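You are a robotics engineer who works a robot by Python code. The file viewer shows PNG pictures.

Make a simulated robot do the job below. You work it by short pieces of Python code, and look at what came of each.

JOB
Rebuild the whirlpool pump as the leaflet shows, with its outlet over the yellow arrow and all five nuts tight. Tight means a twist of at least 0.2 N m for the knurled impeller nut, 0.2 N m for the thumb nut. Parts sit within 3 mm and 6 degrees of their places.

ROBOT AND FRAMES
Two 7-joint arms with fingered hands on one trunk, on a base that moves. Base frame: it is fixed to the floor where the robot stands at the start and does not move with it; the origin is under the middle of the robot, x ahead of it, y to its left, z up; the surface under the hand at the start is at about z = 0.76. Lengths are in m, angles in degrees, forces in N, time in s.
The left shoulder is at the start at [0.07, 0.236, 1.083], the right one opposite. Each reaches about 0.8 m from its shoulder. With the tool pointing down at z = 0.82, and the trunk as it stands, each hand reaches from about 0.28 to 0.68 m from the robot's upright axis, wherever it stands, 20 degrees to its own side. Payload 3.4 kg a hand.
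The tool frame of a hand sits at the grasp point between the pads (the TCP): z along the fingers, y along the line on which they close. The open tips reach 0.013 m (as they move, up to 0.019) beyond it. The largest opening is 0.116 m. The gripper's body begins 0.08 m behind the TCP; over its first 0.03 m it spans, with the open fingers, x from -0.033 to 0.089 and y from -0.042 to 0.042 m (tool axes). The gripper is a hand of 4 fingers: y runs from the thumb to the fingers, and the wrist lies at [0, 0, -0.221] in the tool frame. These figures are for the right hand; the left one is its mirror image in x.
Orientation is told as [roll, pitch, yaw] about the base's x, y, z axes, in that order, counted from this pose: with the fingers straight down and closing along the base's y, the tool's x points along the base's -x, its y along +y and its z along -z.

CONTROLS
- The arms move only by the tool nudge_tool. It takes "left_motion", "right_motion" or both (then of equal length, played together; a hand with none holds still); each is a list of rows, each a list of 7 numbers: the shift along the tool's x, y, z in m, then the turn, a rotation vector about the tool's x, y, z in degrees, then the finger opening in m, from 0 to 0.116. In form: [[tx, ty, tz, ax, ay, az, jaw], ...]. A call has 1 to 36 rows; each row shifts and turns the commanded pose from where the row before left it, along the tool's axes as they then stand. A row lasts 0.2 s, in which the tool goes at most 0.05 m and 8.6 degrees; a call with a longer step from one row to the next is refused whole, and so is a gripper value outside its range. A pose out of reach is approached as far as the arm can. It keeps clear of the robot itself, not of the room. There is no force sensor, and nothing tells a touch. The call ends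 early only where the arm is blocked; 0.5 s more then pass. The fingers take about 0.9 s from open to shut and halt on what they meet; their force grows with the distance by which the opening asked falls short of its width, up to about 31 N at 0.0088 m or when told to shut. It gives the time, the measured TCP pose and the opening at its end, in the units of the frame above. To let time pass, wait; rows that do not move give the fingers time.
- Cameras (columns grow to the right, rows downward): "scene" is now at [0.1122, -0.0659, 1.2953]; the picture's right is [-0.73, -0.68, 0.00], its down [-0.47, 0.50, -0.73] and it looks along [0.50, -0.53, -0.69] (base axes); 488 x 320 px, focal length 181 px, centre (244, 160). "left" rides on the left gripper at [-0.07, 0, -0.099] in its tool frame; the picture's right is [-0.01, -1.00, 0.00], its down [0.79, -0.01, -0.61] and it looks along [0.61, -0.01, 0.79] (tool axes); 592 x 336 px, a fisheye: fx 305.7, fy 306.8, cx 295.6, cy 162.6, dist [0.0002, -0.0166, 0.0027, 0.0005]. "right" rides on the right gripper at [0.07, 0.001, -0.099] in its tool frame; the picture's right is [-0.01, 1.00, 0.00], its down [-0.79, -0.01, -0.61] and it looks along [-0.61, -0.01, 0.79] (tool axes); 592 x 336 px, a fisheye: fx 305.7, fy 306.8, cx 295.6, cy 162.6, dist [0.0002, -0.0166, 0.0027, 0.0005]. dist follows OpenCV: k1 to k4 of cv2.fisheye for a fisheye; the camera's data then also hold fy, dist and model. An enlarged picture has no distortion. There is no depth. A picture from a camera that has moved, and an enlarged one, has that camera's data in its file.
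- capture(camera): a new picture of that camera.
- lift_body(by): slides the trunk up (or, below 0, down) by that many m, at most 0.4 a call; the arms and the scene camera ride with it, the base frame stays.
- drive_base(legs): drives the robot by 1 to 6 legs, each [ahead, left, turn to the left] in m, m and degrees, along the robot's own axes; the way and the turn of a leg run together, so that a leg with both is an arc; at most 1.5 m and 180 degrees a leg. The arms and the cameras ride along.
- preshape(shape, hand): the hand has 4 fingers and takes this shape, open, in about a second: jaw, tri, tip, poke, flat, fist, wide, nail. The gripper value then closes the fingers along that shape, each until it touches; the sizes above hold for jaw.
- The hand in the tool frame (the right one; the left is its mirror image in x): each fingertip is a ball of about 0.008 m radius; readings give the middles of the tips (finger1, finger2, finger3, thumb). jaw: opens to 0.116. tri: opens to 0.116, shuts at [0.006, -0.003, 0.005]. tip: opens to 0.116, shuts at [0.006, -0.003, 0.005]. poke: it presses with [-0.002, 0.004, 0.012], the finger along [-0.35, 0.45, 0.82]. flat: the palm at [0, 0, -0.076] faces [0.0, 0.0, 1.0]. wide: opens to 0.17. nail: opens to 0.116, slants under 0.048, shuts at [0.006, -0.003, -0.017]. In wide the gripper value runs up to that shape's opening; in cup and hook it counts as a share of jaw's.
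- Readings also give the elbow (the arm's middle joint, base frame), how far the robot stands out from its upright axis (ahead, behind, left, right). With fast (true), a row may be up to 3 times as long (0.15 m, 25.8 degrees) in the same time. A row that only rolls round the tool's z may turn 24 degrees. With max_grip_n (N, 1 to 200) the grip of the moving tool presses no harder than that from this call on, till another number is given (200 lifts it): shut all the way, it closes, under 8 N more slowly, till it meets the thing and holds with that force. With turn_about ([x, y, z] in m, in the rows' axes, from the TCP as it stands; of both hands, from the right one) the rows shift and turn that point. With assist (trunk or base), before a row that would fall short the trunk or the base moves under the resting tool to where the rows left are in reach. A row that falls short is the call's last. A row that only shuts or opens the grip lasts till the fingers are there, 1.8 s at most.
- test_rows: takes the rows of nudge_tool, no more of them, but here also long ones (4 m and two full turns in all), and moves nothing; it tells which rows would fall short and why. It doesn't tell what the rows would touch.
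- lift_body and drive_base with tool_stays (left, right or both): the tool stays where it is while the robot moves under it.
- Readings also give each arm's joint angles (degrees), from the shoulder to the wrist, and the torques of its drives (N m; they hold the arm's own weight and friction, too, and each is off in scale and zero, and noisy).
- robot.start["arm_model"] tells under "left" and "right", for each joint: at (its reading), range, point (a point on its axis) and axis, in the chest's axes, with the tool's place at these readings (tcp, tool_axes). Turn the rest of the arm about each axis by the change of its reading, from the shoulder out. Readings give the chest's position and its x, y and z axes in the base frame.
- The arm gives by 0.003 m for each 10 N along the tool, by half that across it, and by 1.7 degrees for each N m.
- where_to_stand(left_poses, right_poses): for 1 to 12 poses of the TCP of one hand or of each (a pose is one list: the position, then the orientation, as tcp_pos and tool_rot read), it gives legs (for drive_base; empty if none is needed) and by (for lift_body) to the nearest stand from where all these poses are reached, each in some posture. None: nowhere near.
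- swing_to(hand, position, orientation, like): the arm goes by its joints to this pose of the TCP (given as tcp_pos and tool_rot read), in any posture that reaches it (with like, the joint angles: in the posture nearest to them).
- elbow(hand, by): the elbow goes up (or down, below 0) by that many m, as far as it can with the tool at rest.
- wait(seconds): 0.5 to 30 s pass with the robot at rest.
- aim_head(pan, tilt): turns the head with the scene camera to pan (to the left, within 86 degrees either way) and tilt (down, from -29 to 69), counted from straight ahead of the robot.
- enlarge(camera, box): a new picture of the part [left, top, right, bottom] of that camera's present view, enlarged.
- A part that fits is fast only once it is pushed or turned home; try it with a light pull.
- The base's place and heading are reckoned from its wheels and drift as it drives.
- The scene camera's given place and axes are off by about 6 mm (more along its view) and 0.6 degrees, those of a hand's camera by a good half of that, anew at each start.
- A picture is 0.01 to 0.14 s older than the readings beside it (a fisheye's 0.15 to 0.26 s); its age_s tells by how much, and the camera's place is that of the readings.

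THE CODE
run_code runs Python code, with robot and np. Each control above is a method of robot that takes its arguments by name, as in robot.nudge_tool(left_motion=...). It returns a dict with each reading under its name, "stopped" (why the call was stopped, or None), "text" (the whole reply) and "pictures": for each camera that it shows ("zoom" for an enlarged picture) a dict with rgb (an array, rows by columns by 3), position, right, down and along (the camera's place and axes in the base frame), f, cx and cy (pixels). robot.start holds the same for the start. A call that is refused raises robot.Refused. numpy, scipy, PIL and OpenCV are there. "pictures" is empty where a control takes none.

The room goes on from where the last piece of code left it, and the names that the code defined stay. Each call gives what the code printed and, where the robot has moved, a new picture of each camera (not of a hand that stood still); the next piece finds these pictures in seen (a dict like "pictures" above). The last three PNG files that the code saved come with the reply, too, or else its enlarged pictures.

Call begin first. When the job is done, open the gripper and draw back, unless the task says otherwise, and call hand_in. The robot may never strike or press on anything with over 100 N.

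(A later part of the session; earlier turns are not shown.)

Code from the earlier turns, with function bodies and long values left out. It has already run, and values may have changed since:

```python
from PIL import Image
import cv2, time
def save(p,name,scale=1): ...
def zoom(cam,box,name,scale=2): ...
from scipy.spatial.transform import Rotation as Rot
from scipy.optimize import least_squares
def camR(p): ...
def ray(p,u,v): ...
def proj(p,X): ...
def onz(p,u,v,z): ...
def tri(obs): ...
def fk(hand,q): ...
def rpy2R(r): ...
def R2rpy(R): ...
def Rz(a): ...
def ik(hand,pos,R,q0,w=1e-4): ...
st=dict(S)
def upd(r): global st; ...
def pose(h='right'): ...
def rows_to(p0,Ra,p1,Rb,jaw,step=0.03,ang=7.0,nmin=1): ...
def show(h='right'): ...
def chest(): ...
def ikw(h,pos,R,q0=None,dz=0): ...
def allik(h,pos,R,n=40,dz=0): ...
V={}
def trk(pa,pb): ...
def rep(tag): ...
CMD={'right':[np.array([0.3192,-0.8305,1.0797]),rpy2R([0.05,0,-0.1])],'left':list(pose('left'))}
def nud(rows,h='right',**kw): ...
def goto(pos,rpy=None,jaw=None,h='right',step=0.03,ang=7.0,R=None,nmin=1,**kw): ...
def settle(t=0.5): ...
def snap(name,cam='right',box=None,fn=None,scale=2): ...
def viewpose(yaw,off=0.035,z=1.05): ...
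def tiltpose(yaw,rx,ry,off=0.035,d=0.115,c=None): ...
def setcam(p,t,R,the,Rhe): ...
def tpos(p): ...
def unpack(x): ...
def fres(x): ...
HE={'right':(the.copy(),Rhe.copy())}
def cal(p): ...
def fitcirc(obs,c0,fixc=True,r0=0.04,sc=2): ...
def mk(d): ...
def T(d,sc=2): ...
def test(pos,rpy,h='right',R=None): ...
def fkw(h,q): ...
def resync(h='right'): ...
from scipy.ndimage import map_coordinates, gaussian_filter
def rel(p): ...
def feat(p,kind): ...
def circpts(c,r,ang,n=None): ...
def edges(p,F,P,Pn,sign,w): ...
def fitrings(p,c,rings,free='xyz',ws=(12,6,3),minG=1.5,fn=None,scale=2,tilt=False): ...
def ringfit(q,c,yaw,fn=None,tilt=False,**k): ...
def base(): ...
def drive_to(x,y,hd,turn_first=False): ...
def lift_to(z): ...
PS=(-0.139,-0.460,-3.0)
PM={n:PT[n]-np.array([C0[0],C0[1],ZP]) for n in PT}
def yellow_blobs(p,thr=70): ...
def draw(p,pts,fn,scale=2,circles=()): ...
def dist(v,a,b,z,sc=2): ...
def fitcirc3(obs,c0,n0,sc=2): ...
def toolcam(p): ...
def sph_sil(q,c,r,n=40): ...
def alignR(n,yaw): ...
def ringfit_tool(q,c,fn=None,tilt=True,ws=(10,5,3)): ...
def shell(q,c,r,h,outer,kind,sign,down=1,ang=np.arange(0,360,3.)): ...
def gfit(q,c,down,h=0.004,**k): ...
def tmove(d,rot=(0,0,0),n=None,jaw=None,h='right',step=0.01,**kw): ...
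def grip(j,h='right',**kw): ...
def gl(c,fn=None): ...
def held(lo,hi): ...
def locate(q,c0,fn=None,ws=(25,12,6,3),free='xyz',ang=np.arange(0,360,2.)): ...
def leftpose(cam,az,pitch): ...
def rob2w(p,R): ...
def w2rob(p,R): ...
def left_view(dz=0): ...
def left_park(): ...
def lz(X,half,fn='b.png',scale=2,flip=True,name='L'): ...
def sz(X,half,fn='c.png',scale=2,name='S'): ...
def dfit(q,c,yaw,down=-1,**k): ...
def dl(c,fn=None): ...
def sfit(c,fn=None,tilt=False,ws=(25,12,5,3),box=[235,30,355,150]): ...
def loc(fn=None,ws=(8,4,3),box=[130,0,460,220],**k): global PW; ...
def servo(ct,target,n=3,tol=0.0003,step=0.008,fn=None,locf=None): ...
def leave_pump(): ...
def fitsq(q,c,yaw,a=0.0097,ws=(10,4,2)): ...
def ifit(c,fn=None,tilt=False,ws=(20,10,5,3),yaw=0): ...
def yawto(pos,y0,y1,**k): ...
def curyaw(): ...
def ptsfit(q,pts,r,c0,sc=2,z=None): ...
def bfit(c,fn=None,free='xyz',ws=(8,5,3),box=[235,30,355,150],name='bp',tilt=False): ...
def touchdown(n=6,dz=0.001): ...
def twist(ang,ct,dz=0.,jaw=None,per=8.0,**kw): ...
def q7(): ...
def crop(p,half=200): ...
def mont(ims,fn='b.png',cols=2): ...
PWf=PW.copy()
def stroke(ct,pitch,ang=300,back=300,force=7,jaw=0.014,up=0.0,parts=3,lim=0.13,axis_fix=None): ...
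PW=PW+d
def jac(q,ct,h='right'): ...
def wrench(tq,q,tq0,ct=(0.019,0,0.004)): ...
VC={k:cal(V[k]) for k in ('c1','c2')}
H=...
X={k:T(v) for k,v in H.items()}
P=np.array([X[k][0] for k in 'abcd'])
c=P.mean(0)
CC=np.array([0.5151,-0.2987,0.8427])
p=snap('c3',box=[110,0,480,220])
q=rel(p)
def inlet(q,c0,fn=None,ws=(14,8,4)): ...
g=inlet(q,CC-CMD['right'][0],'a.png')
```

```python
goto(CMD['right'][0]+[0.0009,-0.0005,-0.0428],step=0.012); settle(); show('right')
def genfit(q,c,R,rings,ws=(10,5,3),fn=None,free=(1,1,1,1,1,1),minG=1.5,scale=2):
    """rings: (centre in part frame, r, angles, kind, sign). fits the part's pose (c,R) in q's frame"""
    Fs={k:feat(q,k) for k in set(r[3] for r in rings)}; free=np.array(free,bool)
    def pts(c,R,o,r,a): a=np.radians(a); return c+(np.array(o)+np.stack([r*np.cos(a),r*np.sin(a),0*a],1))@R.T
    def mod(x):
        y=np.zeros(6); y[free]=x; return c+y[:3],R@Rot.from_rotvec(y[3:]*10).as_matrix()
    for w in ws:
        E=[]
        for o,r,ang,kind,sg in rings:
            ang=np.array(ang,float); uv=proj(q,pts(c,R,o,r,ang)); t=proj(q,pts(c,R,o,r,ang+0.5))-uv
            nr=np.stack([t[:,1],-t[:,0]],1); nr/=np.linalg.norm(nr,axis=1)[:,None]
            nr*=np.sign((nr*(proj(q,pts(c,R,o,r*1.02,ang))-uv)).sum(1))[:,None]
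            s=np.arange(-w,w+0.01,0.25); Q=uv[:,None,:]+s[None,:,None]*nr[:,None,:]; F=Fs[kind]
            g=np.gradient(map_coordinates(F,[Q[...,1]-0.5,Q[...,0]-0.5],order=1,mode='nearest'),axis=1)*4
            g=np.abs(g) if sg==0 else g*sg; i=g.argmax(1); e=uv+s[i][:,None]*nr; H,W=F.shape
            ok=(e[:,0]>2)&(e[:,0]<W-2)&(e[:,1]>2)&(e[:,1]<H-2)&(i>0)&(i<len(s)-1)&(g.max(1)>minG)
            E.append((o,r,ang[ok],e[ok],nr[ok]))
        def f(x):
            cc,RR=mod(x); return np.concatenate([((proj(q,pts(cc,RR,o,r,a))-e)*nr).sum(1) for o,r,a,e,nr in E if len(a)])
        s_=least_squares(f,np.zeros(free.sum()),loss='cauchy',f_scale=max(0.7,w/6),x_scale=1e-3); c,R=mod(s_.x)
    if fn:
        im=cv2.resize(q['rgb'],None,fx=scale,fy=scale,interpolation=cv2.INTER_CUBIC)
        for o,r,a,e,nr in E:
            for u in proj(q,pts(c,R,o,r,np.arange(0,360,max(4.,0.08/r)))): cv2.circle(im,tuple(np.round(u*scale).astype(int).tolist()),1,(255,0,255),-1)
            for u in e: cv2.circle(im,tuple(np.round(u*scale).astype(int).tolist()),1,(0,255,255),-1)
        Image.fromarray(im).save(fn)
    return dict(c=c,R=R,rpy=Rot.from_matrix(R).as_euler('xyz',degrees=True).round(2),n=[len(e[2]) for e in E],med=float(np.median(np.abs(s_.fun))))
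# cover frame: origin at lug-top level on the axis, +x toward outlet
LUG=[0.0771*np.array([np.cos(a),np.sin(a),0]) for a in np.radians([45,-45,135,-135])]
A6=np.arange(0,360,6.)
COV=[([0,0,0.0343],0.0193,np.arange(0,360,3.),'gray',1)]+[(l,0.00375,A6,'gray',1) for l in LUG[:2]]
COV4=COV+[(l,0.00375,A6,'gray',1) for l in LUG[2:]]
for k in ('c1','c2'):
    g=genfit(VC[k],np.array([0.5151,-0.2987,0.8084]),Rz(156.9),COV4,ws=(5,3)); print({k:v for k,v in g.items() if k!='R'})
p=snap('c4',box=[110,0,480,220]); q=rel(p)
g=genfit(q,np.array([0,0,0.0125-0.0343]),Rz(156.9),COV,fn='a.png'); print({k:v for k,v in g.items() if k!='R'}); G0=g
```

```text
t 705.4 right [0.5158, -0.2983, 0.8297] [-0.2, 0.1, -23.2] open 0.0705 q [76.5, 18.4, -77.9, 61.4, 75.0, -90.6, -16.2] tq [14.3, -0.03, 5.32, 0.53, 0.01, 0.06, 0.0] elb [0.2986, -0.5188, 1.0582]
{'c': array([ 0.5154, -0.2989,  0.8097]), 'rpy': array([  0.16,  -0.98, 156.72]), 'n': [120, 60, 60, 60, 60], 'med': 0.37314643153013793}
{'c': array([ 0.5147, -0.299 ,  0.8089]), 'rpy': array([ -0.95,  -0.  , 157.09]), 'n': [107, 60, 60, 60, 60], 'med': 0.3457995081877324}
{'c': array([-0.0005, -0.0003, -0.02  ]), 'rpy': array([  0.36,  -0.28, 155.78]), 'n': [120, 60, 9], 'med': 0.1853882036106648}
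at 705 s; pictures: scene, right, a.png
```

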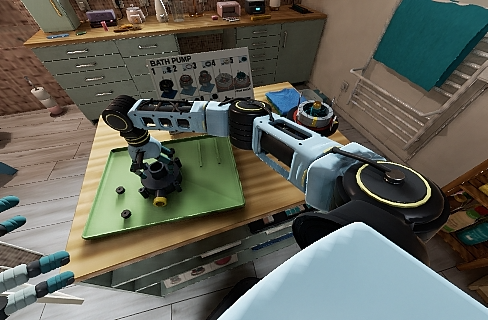

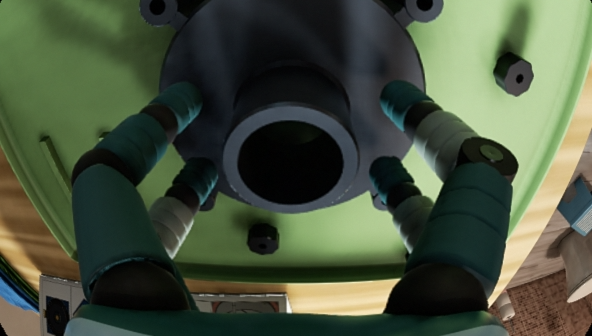

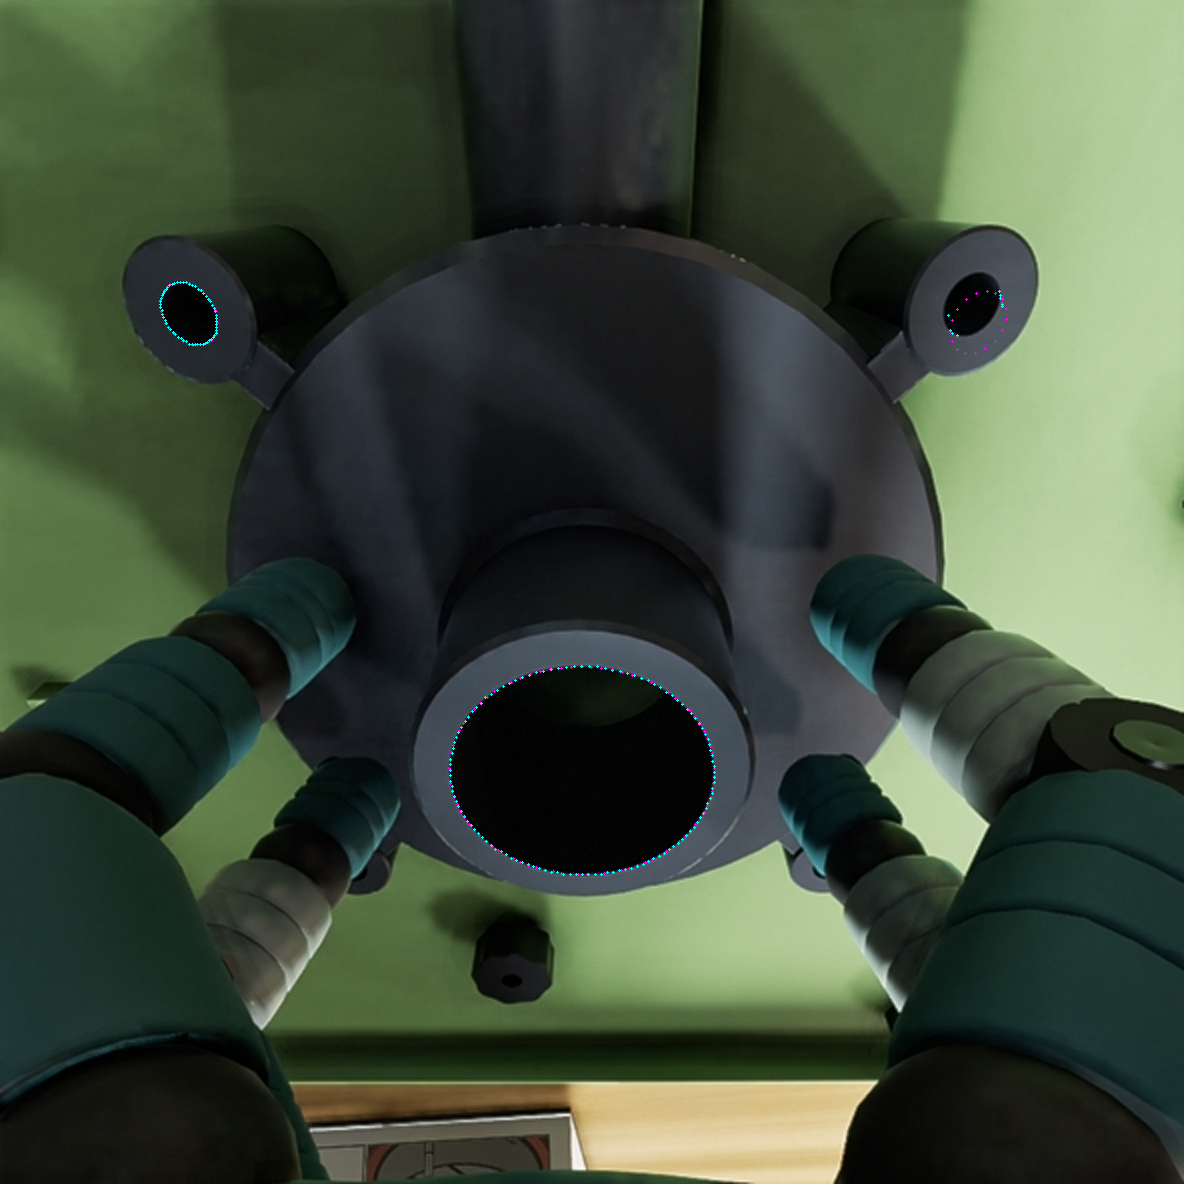

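```python
def mkcov(rh,hz,ri=0.0193,n=2): return [([0,0,hz],ri,np.arange(0,360,3.),'gray',1)]+[(l,rh,A6,'gray',1) for l in LUG[:n]]
for rh in (0.0035,0.0036):
  for hz in (0.033,0.0337,0.0343):
    out=[]
    for k in ('c1','c2'):
        g=genfit(VC[k],np.array([0.5151,-0.2987,0.8084]),Rz(156.9),mkcov(rh,hz,n=4),ws=(5,3)); out+=[g['rpy'],round(g['med'],3)]
    g=genfit(q,np.array([0,0,-0.021]),Rz(157.3),mkcov(rh,hz),ws=(14,8,4,3)); print(rh,hz,out,g['c'],g['rpy'],g['n'],round(g['med'],3))
grip(0.028,max_grip_n=22); settle(1.0); show('right')
goto(CMD['right'][0]+[0,0,0.02],step=0.005); settle(); show('right'); print(st['right_fingertips'])
p=snap('c5',box=[110,0,480,220]); q5=rel(p)
g=genfit(q5,np.array([0,0,-0.021]),Rz(157.3),mkcov(0.0035,0.0337),ws=(14,8,4,3),fn='a.png'); print(g['c'],g['rpy'],g['n'],round(g['med'],3))
sz(CC-[0,0,0.03],0.11,'b.png')
```

```text
0.0035 0.033 [array([  0.09,  -1.62, 156.62]), 0.344, array([ -1.47,  -0.05, 157.09]), 0.417] [-0.0002 -0.     -0.0188] [ -0.27  -0.11 158.41] [120, 7, 60] 0.239
0.0035 0.0337 [array([  0.13,  -1.28, 156.68]), 0.311, array([ -1.2 ,  -0.02, 157.07]), 0.343] [-0.0003  0.     -0.0194] [ -0.24  -0.27 158.2 ] [120, 8, 60] 0.255
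0.0035 0.0343 [array([  0.13,  -0.99, 156.71]), 0.368, array([ -0.96,   0.  , 157.06]), 0.403] [-0.0002  0.0001 -0.02  ] [ -0.44  -0.23 158.14] [120, 9, 60] 0.316
0.0036 0.033 [array([  0.14,  -1.62, 156.67]), 0.272, array([ -1.45,  -0.05, 157.11]), 0.303] [-0.0001 -0.0001 -0.0189] [ -0.25  -0.12 158.4 ] [120, 8, 60] 0.225
0.0036 0.0337 [array([  0.14,  -1.26, 156.69]), 0.282, array([ -1.18,  -0.03, 157.1 ]), 0.26] [-0.0003  0.     -0.0194] [ -0.23  -0.24 158.18] [120, 9, 60] 0.236
0.0036 0.0343 [array([  0.15,  -0.96, 156.71]), 0.279, array([ -0.95,  -0.  , 157.09]), 0.269] [-0.0004  0.0001 -0.02  ] [ -0.27  -0.32 158.02] [120, 11, 60] 0.195
opening 0.0348 [[0.0189, 0.0239, 0.0038], [-0.0186, 0.0237, 0.0042], [-0.0188, -0.0237, 0.0032], [0.0191, -0.0231, 0.0038]]
t 708.7 right [0.5153, -0.2989, 0.83] [-0.2, 0.0, -23.2] open 0.0348 q [76.5, 18.6, -77.9, 61.7, 75.0, -90.6, -16.1] tq [15.03, -0.31, 5.84, 0.47, 0.06, 0.03, -0.04] elb [0.2996, -0.5181, 1.0574]
t 710.5 right [0.5155, -0.2979, 0.8515] [-0.2, 0.0, -23.2] open 0.0346 q [78.1, 18.9, -76.8, 62.8, 75.6, -93.0, -15.6] tq [15.13, -0.54, 5.87, 0.43, 0.03, -0.02, -0.03] elb [0.3031, -0.5187, 1.0655]
[[0.0194, 0.0246, 0.0042], [-0.0186, 0.0237, 0.0042], [-0.0184, -0.022, 0.0032], [0.0192, -0.0235, 0.0035]]
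[-0.0008  0.0008 -0.0161] [  0.66   4.5  156.69] [68, 60, 60] 0.507
at 711 s; pictures: scene, right, a.png, b.png
```

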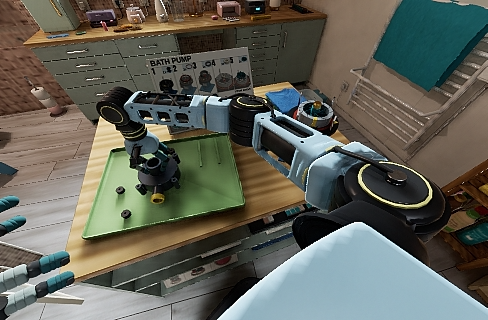

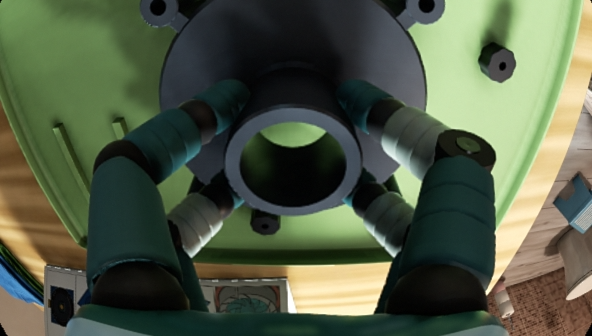

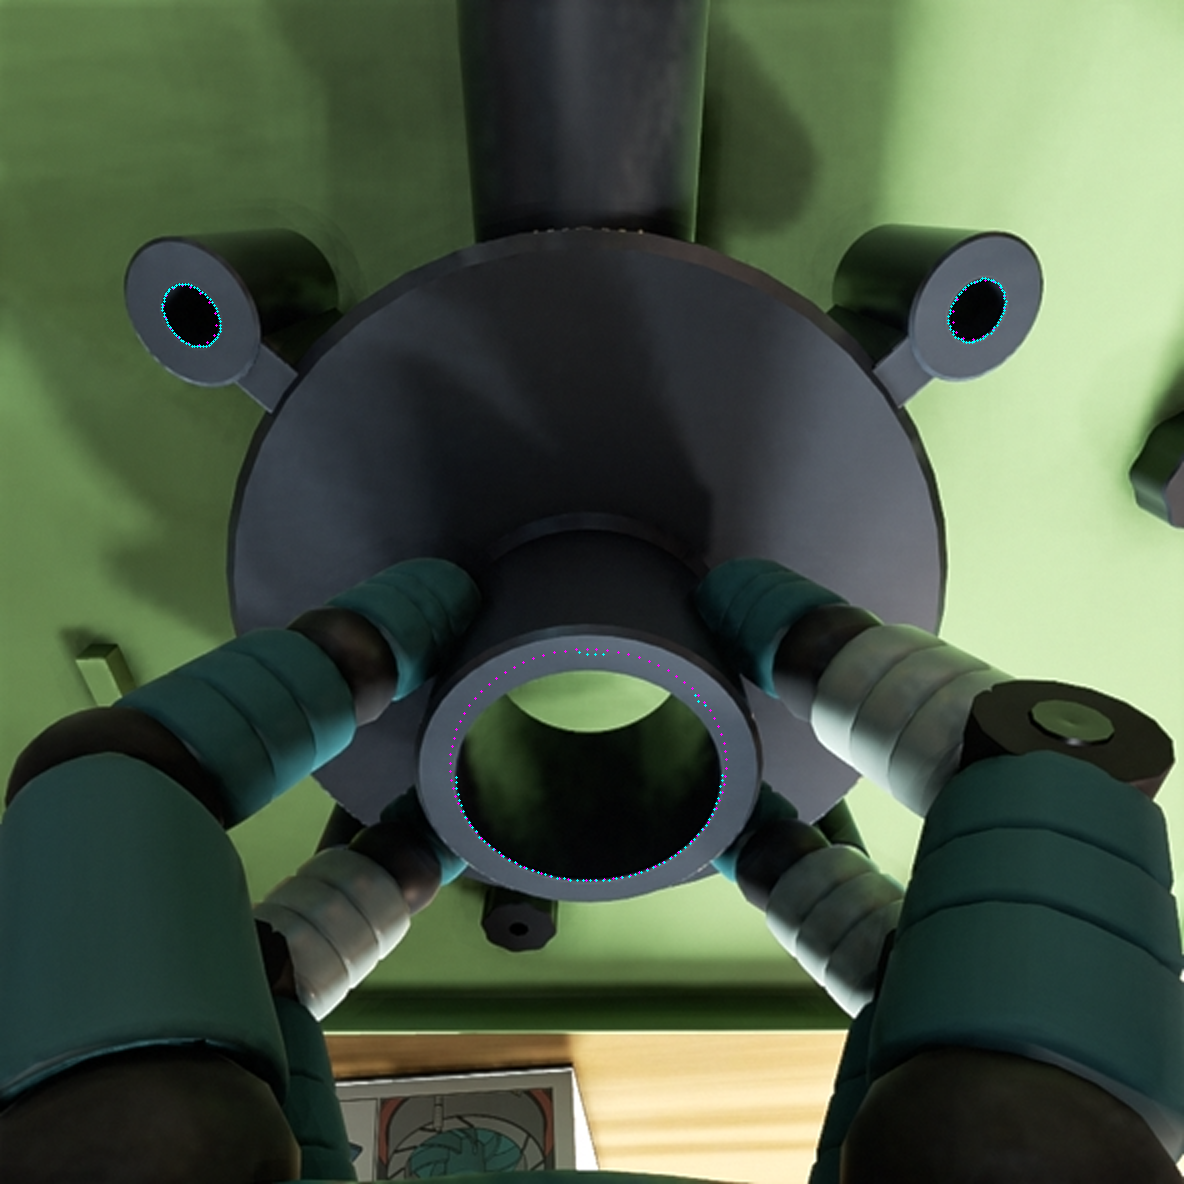

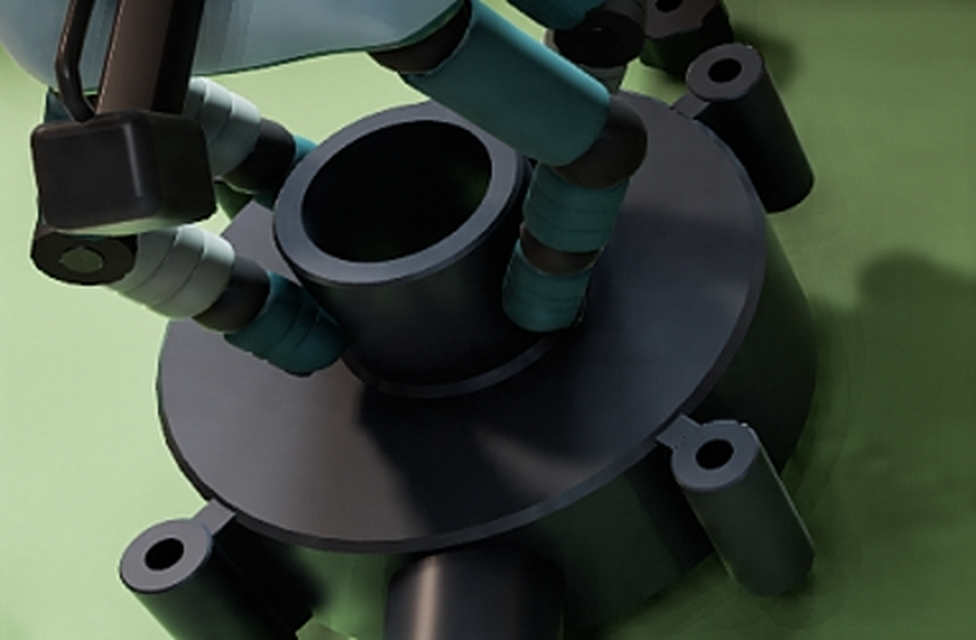

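```python
def mkcov(rh=0.0036,hz=0.036,ri=0.019,n=2,sg=0): return [([0,0,hz],ri,np.arange(0,360,3.),'gray',sg)]+[(l,rh,A6,'gray',1) for l in LUG[:n]]
for hz,ri in ((0.036,0.019),(0.0365,0.019),(0.036,0.0189),(0.037,0.0188)):
    out=[]
    for k in ('c1','c2'):
        g=genfit(VC[k],np.array([0.5151,-0.2987,0.8084]),Rz(156.9),mkcov(0.0036,hz,ri,n=4),ws=(5,3)); out+=[g['c'],g['rpy'],round(g['med'],3)]
    print(hz,ri,out)
    for qq in (q,q5):
        g=genfit(qq,np.array([0,0,-0.0215]),Rz(157.0),mkcov(0.0036,hz,ri),ws=(12,8,4,3)); print('     ',g['c'],g['rpy'],g['n'],round(g['med'],3))
goto(CMD['right'][0]*[1,1,0]+[0,0,0.935],step=0.015); lift_to(1.24); settle(); show('right')
```

```text
0.036 0.019 [array([ 0.5153, -0.2989,  0.8091]), array([  0.12,  -0.22, 156.75]), 0.226, array([ 0.5148, -0.2989,  0.8085]), array([ -0.27,  -0.06, 157.02]), 0.219]
      [-0.0011  0.0002 -0.0206] [  0.06   0.13 156.9 ] [120, 60, 60] 0.309
      [-0.0004  0.0006 -0.0196] [  0.72   0.6  156.58] [119, 60, 60] 0.447
0.0365 0.019 [array([ 0.5153, -0.2989,  0.809 ]), array([  0.1 ,  -0.06, 156.76]), 0.233, array([ 0.5148, -0.2989,  0.8083]), array([ -0.12,  -0.05, 157.02]), 0.212]
      [-0.0011  0.0002 -0.0211] [  0.09  -0.02 156.92] [120, 60, 60] 0.25
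      [-0.0005  0.0006 -0.0201] [  0.74   0.47 156.6 ] [119, 60, 60] 0.262
0.036 0.0189 [array([ 0.5153, -0.2989,  0.8092]), array([  0.11,  -0.19, 156.75]), 0.233, array([ 0.5148, -0.2988,  0.8085]), array([ -0.21,  -0.1 , 157.02]), 0.236]
      [-0.0011  0.0002 -0.0204] [  0.09   0.44 156.91] [120, 60, 60] 0.294
      [-0.0005  0.0006 -0.0194] [  0.72   0.9  156.59] [118, 60, 60] 0.468
0.037 0.0188 [array([ 0.5152, -0.2989,  0.8089]), array([  0.08,   0.19, 156.76]), 0.233, array([ 0.5148, -0.2988,  0.8083]), array([  0.13,  -0.11, 157.02]), 0.226]
      [-0.0013  0.0003 -0.021 ] [  0.13   0.46 156.91] [120, 60, 60] 0.252
      [-0.0006  0.0006 -0.02  ] [  0.73   0.89 156.61] [118, 60, 60] 0.261
t 715.1 right [0.5152, -0.2984, 1.0675] [-0.2, 0.0, -23.2] open 0.0351 q [87.1, 18.5, -74.8, 62.4, 80.7, -101.3, -15.2] tq [15.32, -0.64, 5.99, 0.24, 0.08, -0.01, -0.02] elb [0.3046, -0.5153, 1.2391]
at 715 s; pictures: scene, right, left
```

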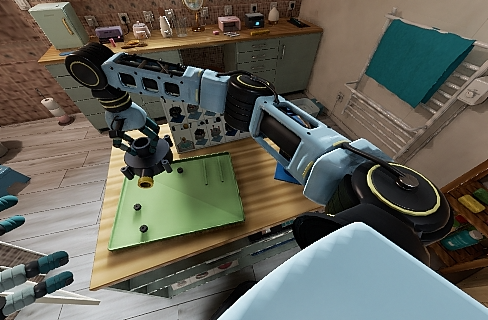

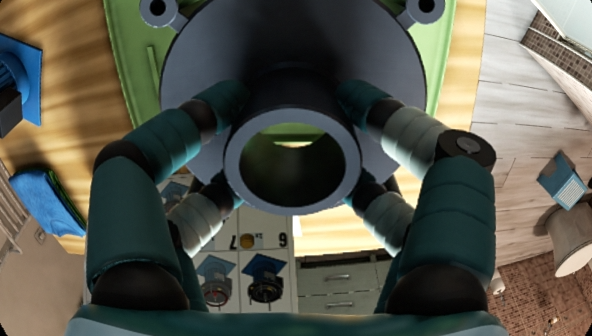

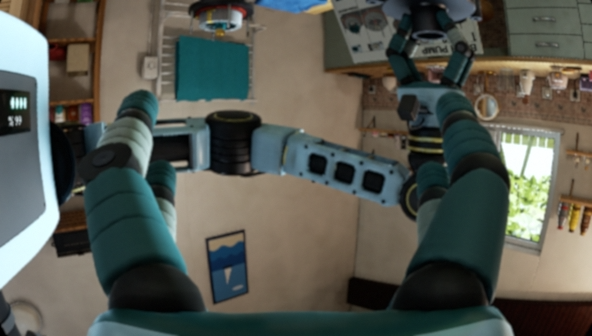

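```python
COV=mkcov(0.0036,0.0365,0.019)
def cov(fn=None,ws=(10,5,3)):
    global CT
    p=snap('cv',box=[110,0,480,220]); g=genfit(toolcam(p),CT[0],CT[1],COV,ws=ws,fn=fn); CT=(g['c'],g['R'])
    print('cover in tool',g['c'].round(4),'rpy',Rot.from_matrix(np.diag([1,-1,-1])@g['R']).as_euler('xyz',degrees=True).round(2),g['n'],round(g['med'],2)); return g
Rt=V['c5']['tcp'][1]; g=genfit(q5,np.array([0,0,-0.0205]),Rz(156.7),COV,ws=(12,8,4,3)); CT=(Rt.T@g['c'],Rt.T@g['R'])
cov()
goto([0.47,-0.33,1.10],step=0.02)
drive_to(*PS); show('right')
goto([0.36,-0.69,1.10],0,step=0.02); settle(); show('right')
cov()
p=snap('q1',fn='a.png')
```

```text
cover in tool [0.0006 0.0003 0.02  ] rpy [ 0.34  0.37 -0.11] [118, 60, 60] 0.25
base [-0.1381 -0.4605 -3.4   ]
t 720.4 right [0.3831, -0.6306, 1.0994] [-0.2, -0.1, -35.5] open 0.0352 q [88.0, 30.0, -73.1, 81.9, 85.8, -105.5, -6.8] tq [13.9, -0.18, 6.61, -0.08, 0.04, 0.01, -0.04] elb [0.1628, -0.828, 1.2412]
t 722.9 right [0.3593, -0.6893, 1.099] [0.1, 0.2, 0.2] open 0.0344 q [86.1, 41.8, -70.8, 90.9, 87.2, -106.4, -45.3] tq [13.32, -0.64, 6.98, -0.78, 0.03, -0.04, -0.06] elb [0.1273, -0.8776, 1.2373]
cover in tool [0.0005 0.0003 0.0201] rpy [ 0.06  0.61 -0.15] [119, 60, 60] 0.24
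at 723 s; pictures: scene, right, left, a.png
```

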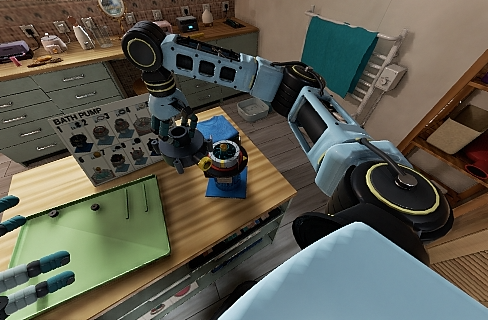

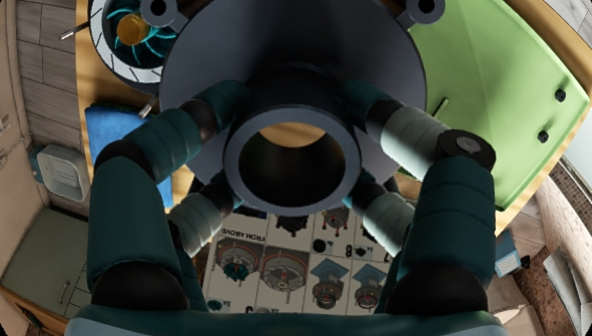

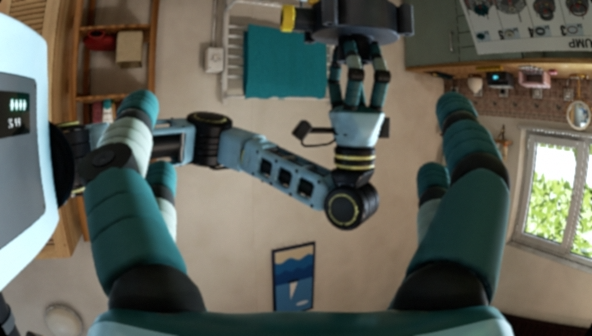

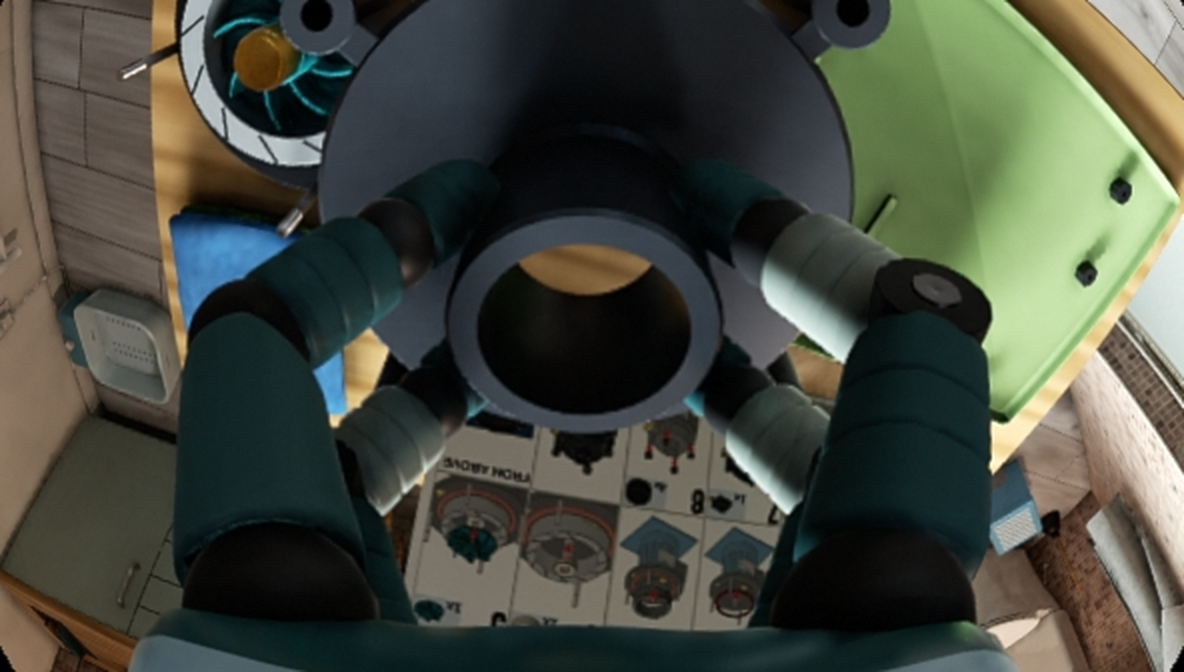

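```python
goto([0.329,-0.815,1.10],38.2,step=0.02)
left_view(); show('left')
p,R=pose('left'); print([(p+R@np.array(t)-PW).round(3) for t in st['left_fingertips']])
goto([0.329,-0.815,1.08],38.2,step=0.01); settle(); show('right')
c=snap('Lc','left'); print(np.array(c['position'])-PW, HE.keys())
lz(PWf+[0,0,0.07],0.11,'a.png')
sz(PWf+[0,0,0.07],0.11,'b.png')
```

```text
t 728.7 left [0.2718, -0.5851, 0.9813] [0.3, 61.8, 100.5] open 0.1159 q [74.0, 35.8, -102.5, 112.9, -128.6, 14.3, 109.2] tq [10.95, -0.02, 6.04, 2.36, -0.07, -0.7, 0.02] elb [0.1779, -0.1033, 1.172]
[array([-0.123,  0.222,  0.04 ]), array([-0.121,  0.205,  0.074]), array([0.01 , 0.228, 0.075]), array([0.006, 0.246, 0.04 ])]
t 731.1 right [0.3282, -0.814, 1.0779] [0.0, -0.2, 38.1] open 0.0342 q [82.5, 62.4, -70.6, 97.0, 88.0, -102.8, -97.5] tq [10.79, 0.34, 6.99, -0.39, -0.02, 0.02, -0.03] elb [0.0545, -0.9344, 1.2351]
[-0.0778  0.3461  0.0442] dict_keys(['right'])
at 731 s; pictures: scene, right, left, a.png, b.png
```

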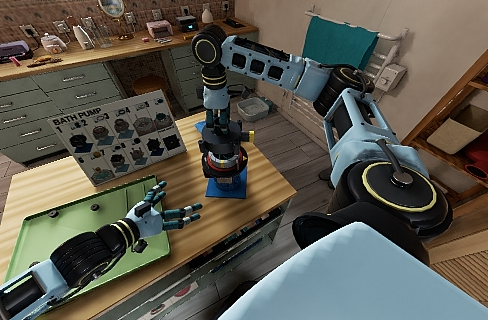

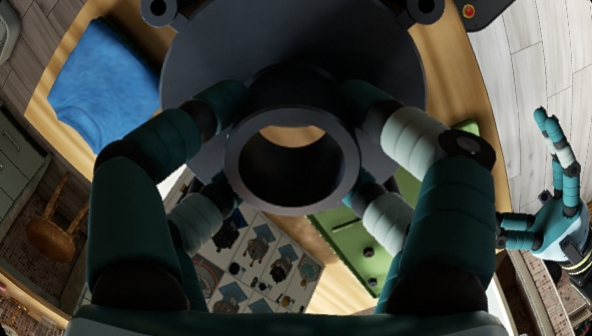

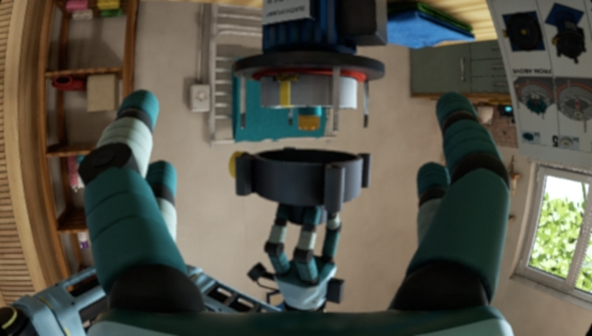

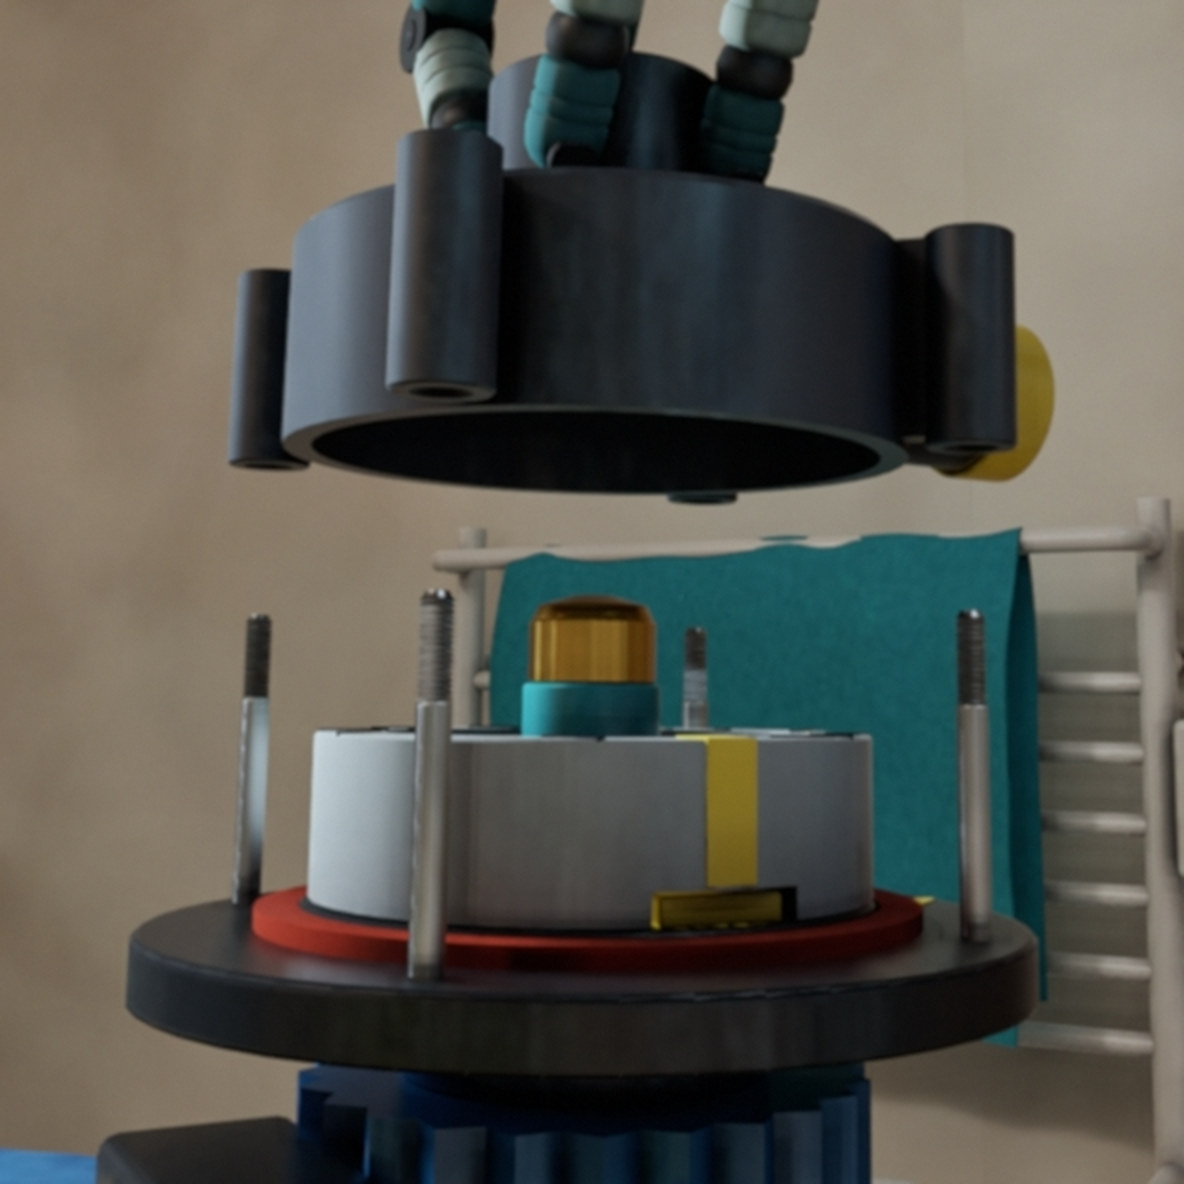

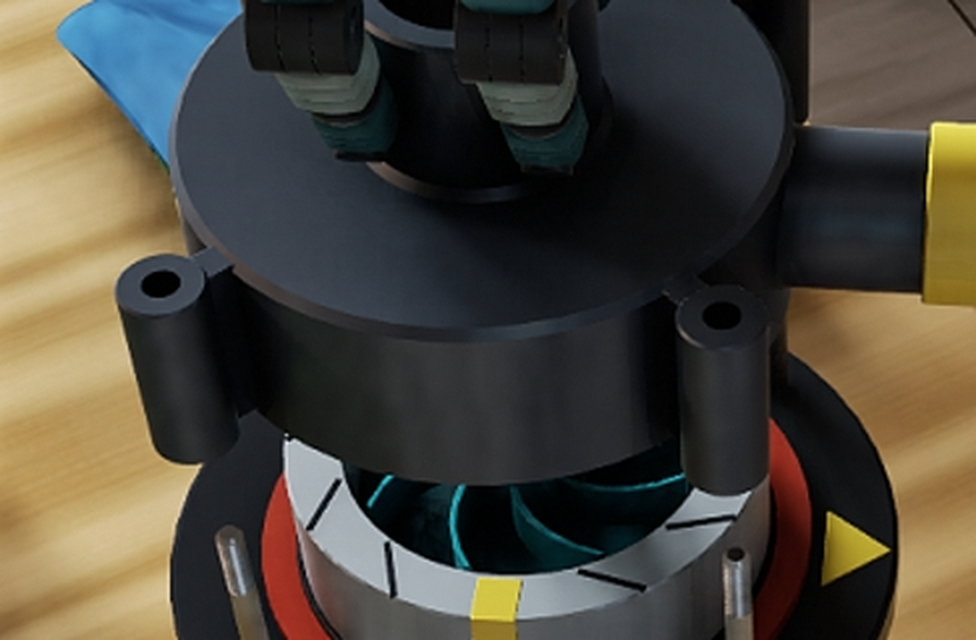

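```python
goto(CMD['right'][0]-[0,0,0.027],step=0.008); settle(); show('right')
def studviews(dz=0.064,half=0.02,fn='a.png'):
    ims=[]
    for k in 'ENSW':
        p=lz(PWf+PM[k]*[1,1,0]+[0,0,dz],half,None,name='L'+k); ims.append(p['rgb'][::-1,::-1].copy())
    mont(ims,fn,2)
studviews()
sz(PWf+[-0.035,0.04,0.07],0.08,'b.png')
```

```text
t 733.1 right [0.3276, -0.8134, 1.0524] [0.0, -0.2, 38.1] open 0.0347 q [79.5, 63.0, -71.5, 97.8, 86.4, -99.4, -97.7] tq [11.21, 1.34, 7.11, -0.39, -0.04, -0.04, 0.01] elb [0.0493, -0.9431, 1.2268]
at 733 s; pictures: scene, right, a.png, b.png
```

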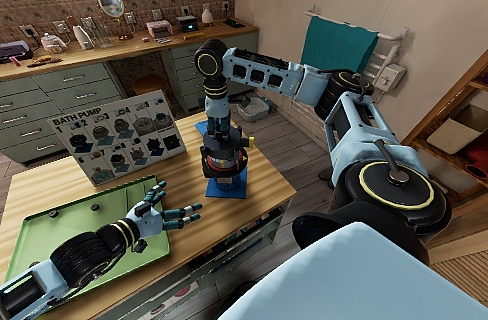

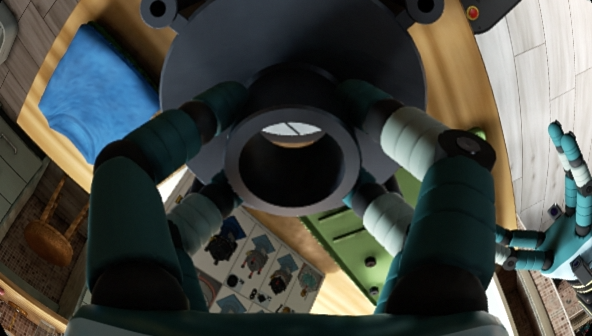

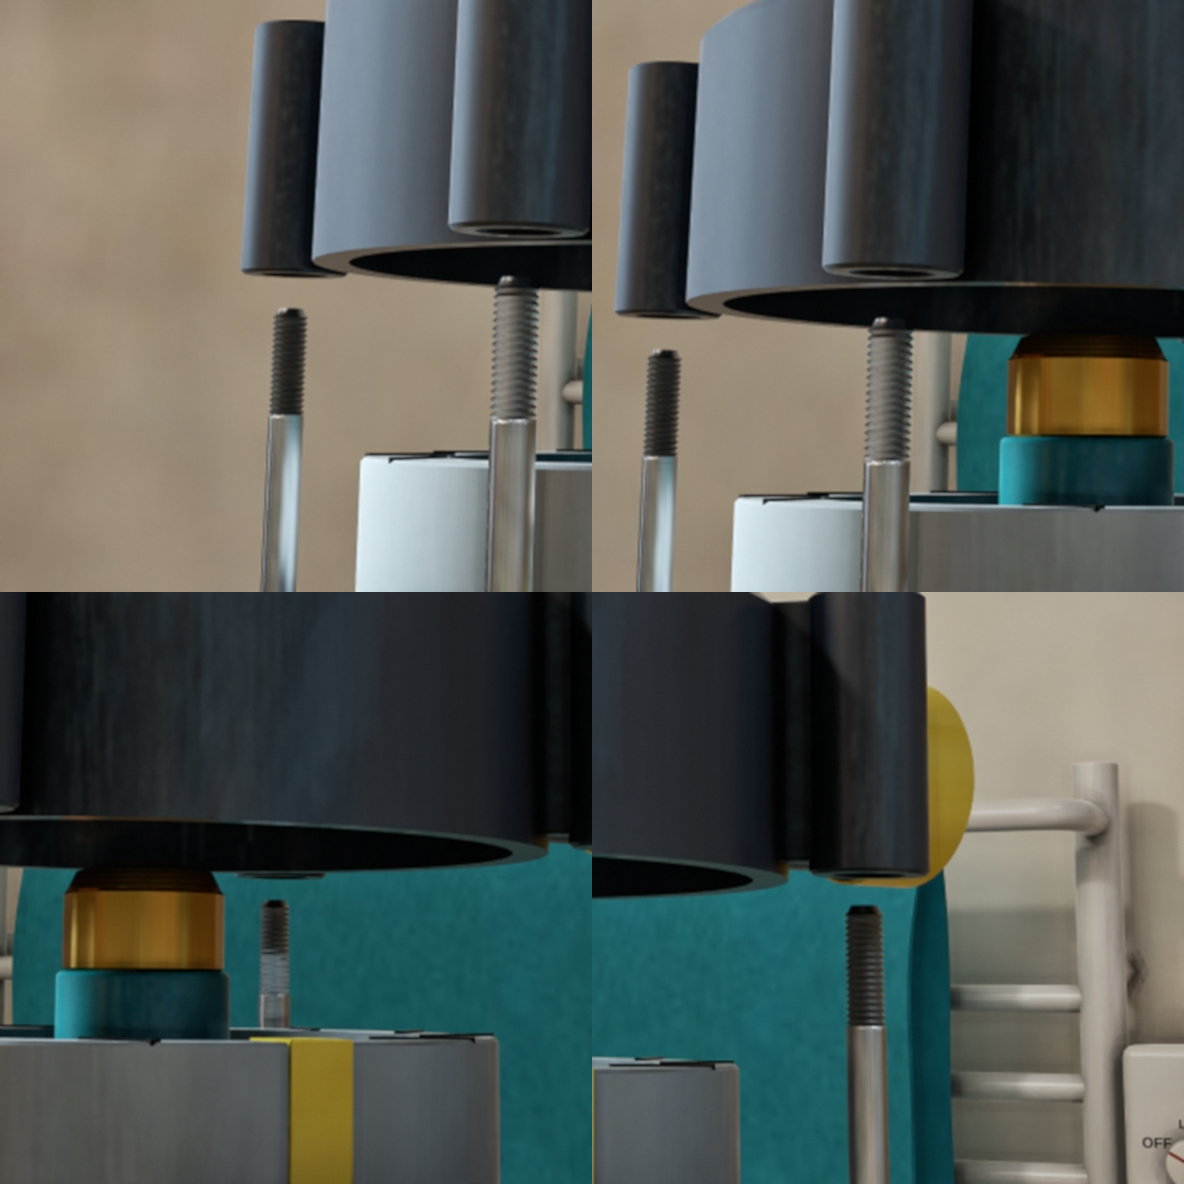

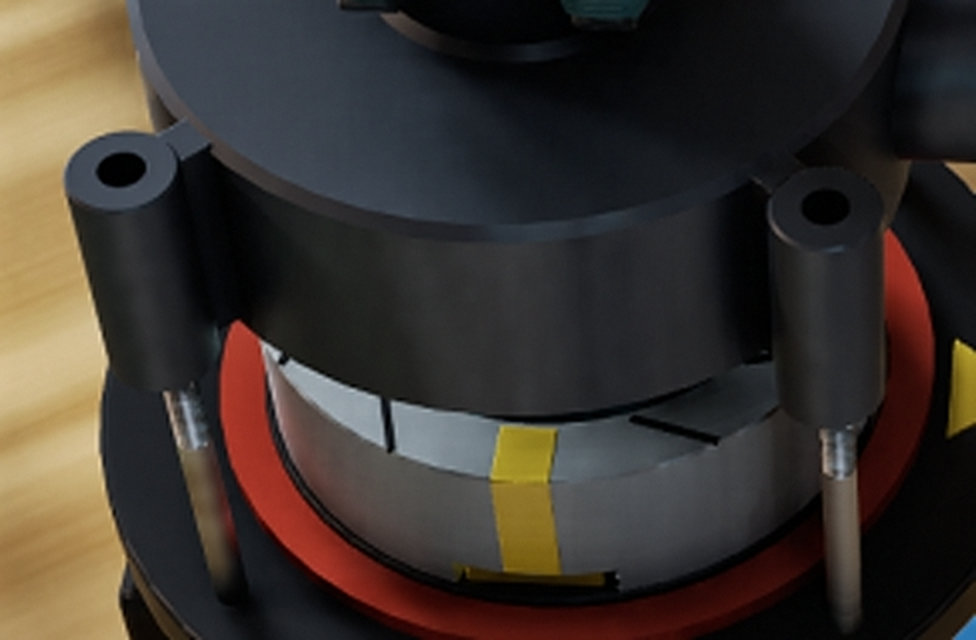

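```python
goto(CMD['right'][0]+[0.0012,-0.002,-0.003],38.65,nmin=3); settle(); show('right')
studviews()
ims=[sz(PWf+PM[k]*[1,1,0]+[0,0,0.06],0.055,None,name='S'+k)['rgb'] for k in 'NW']
mont([np.array(Image.fromarray(i).resize((976,640),Image.LANCZOS)) for i in ims],'b.png',1)
```

```text
t 734.9 right [0.3294, -0.816, 1.0496] [0.1, -0.2, 38.5] open 0.0347 q [79.2, 63.1, -71.6, 97.3, 86.3, -99.0, -98.7] tq [11.37, 1.26, 6.75, -0.35, 0.0, -0.03, -0.04] elb [0.0529, -0.9402, 1.225]
at 735 s; pictures: scene, right, a.png, b.png
```

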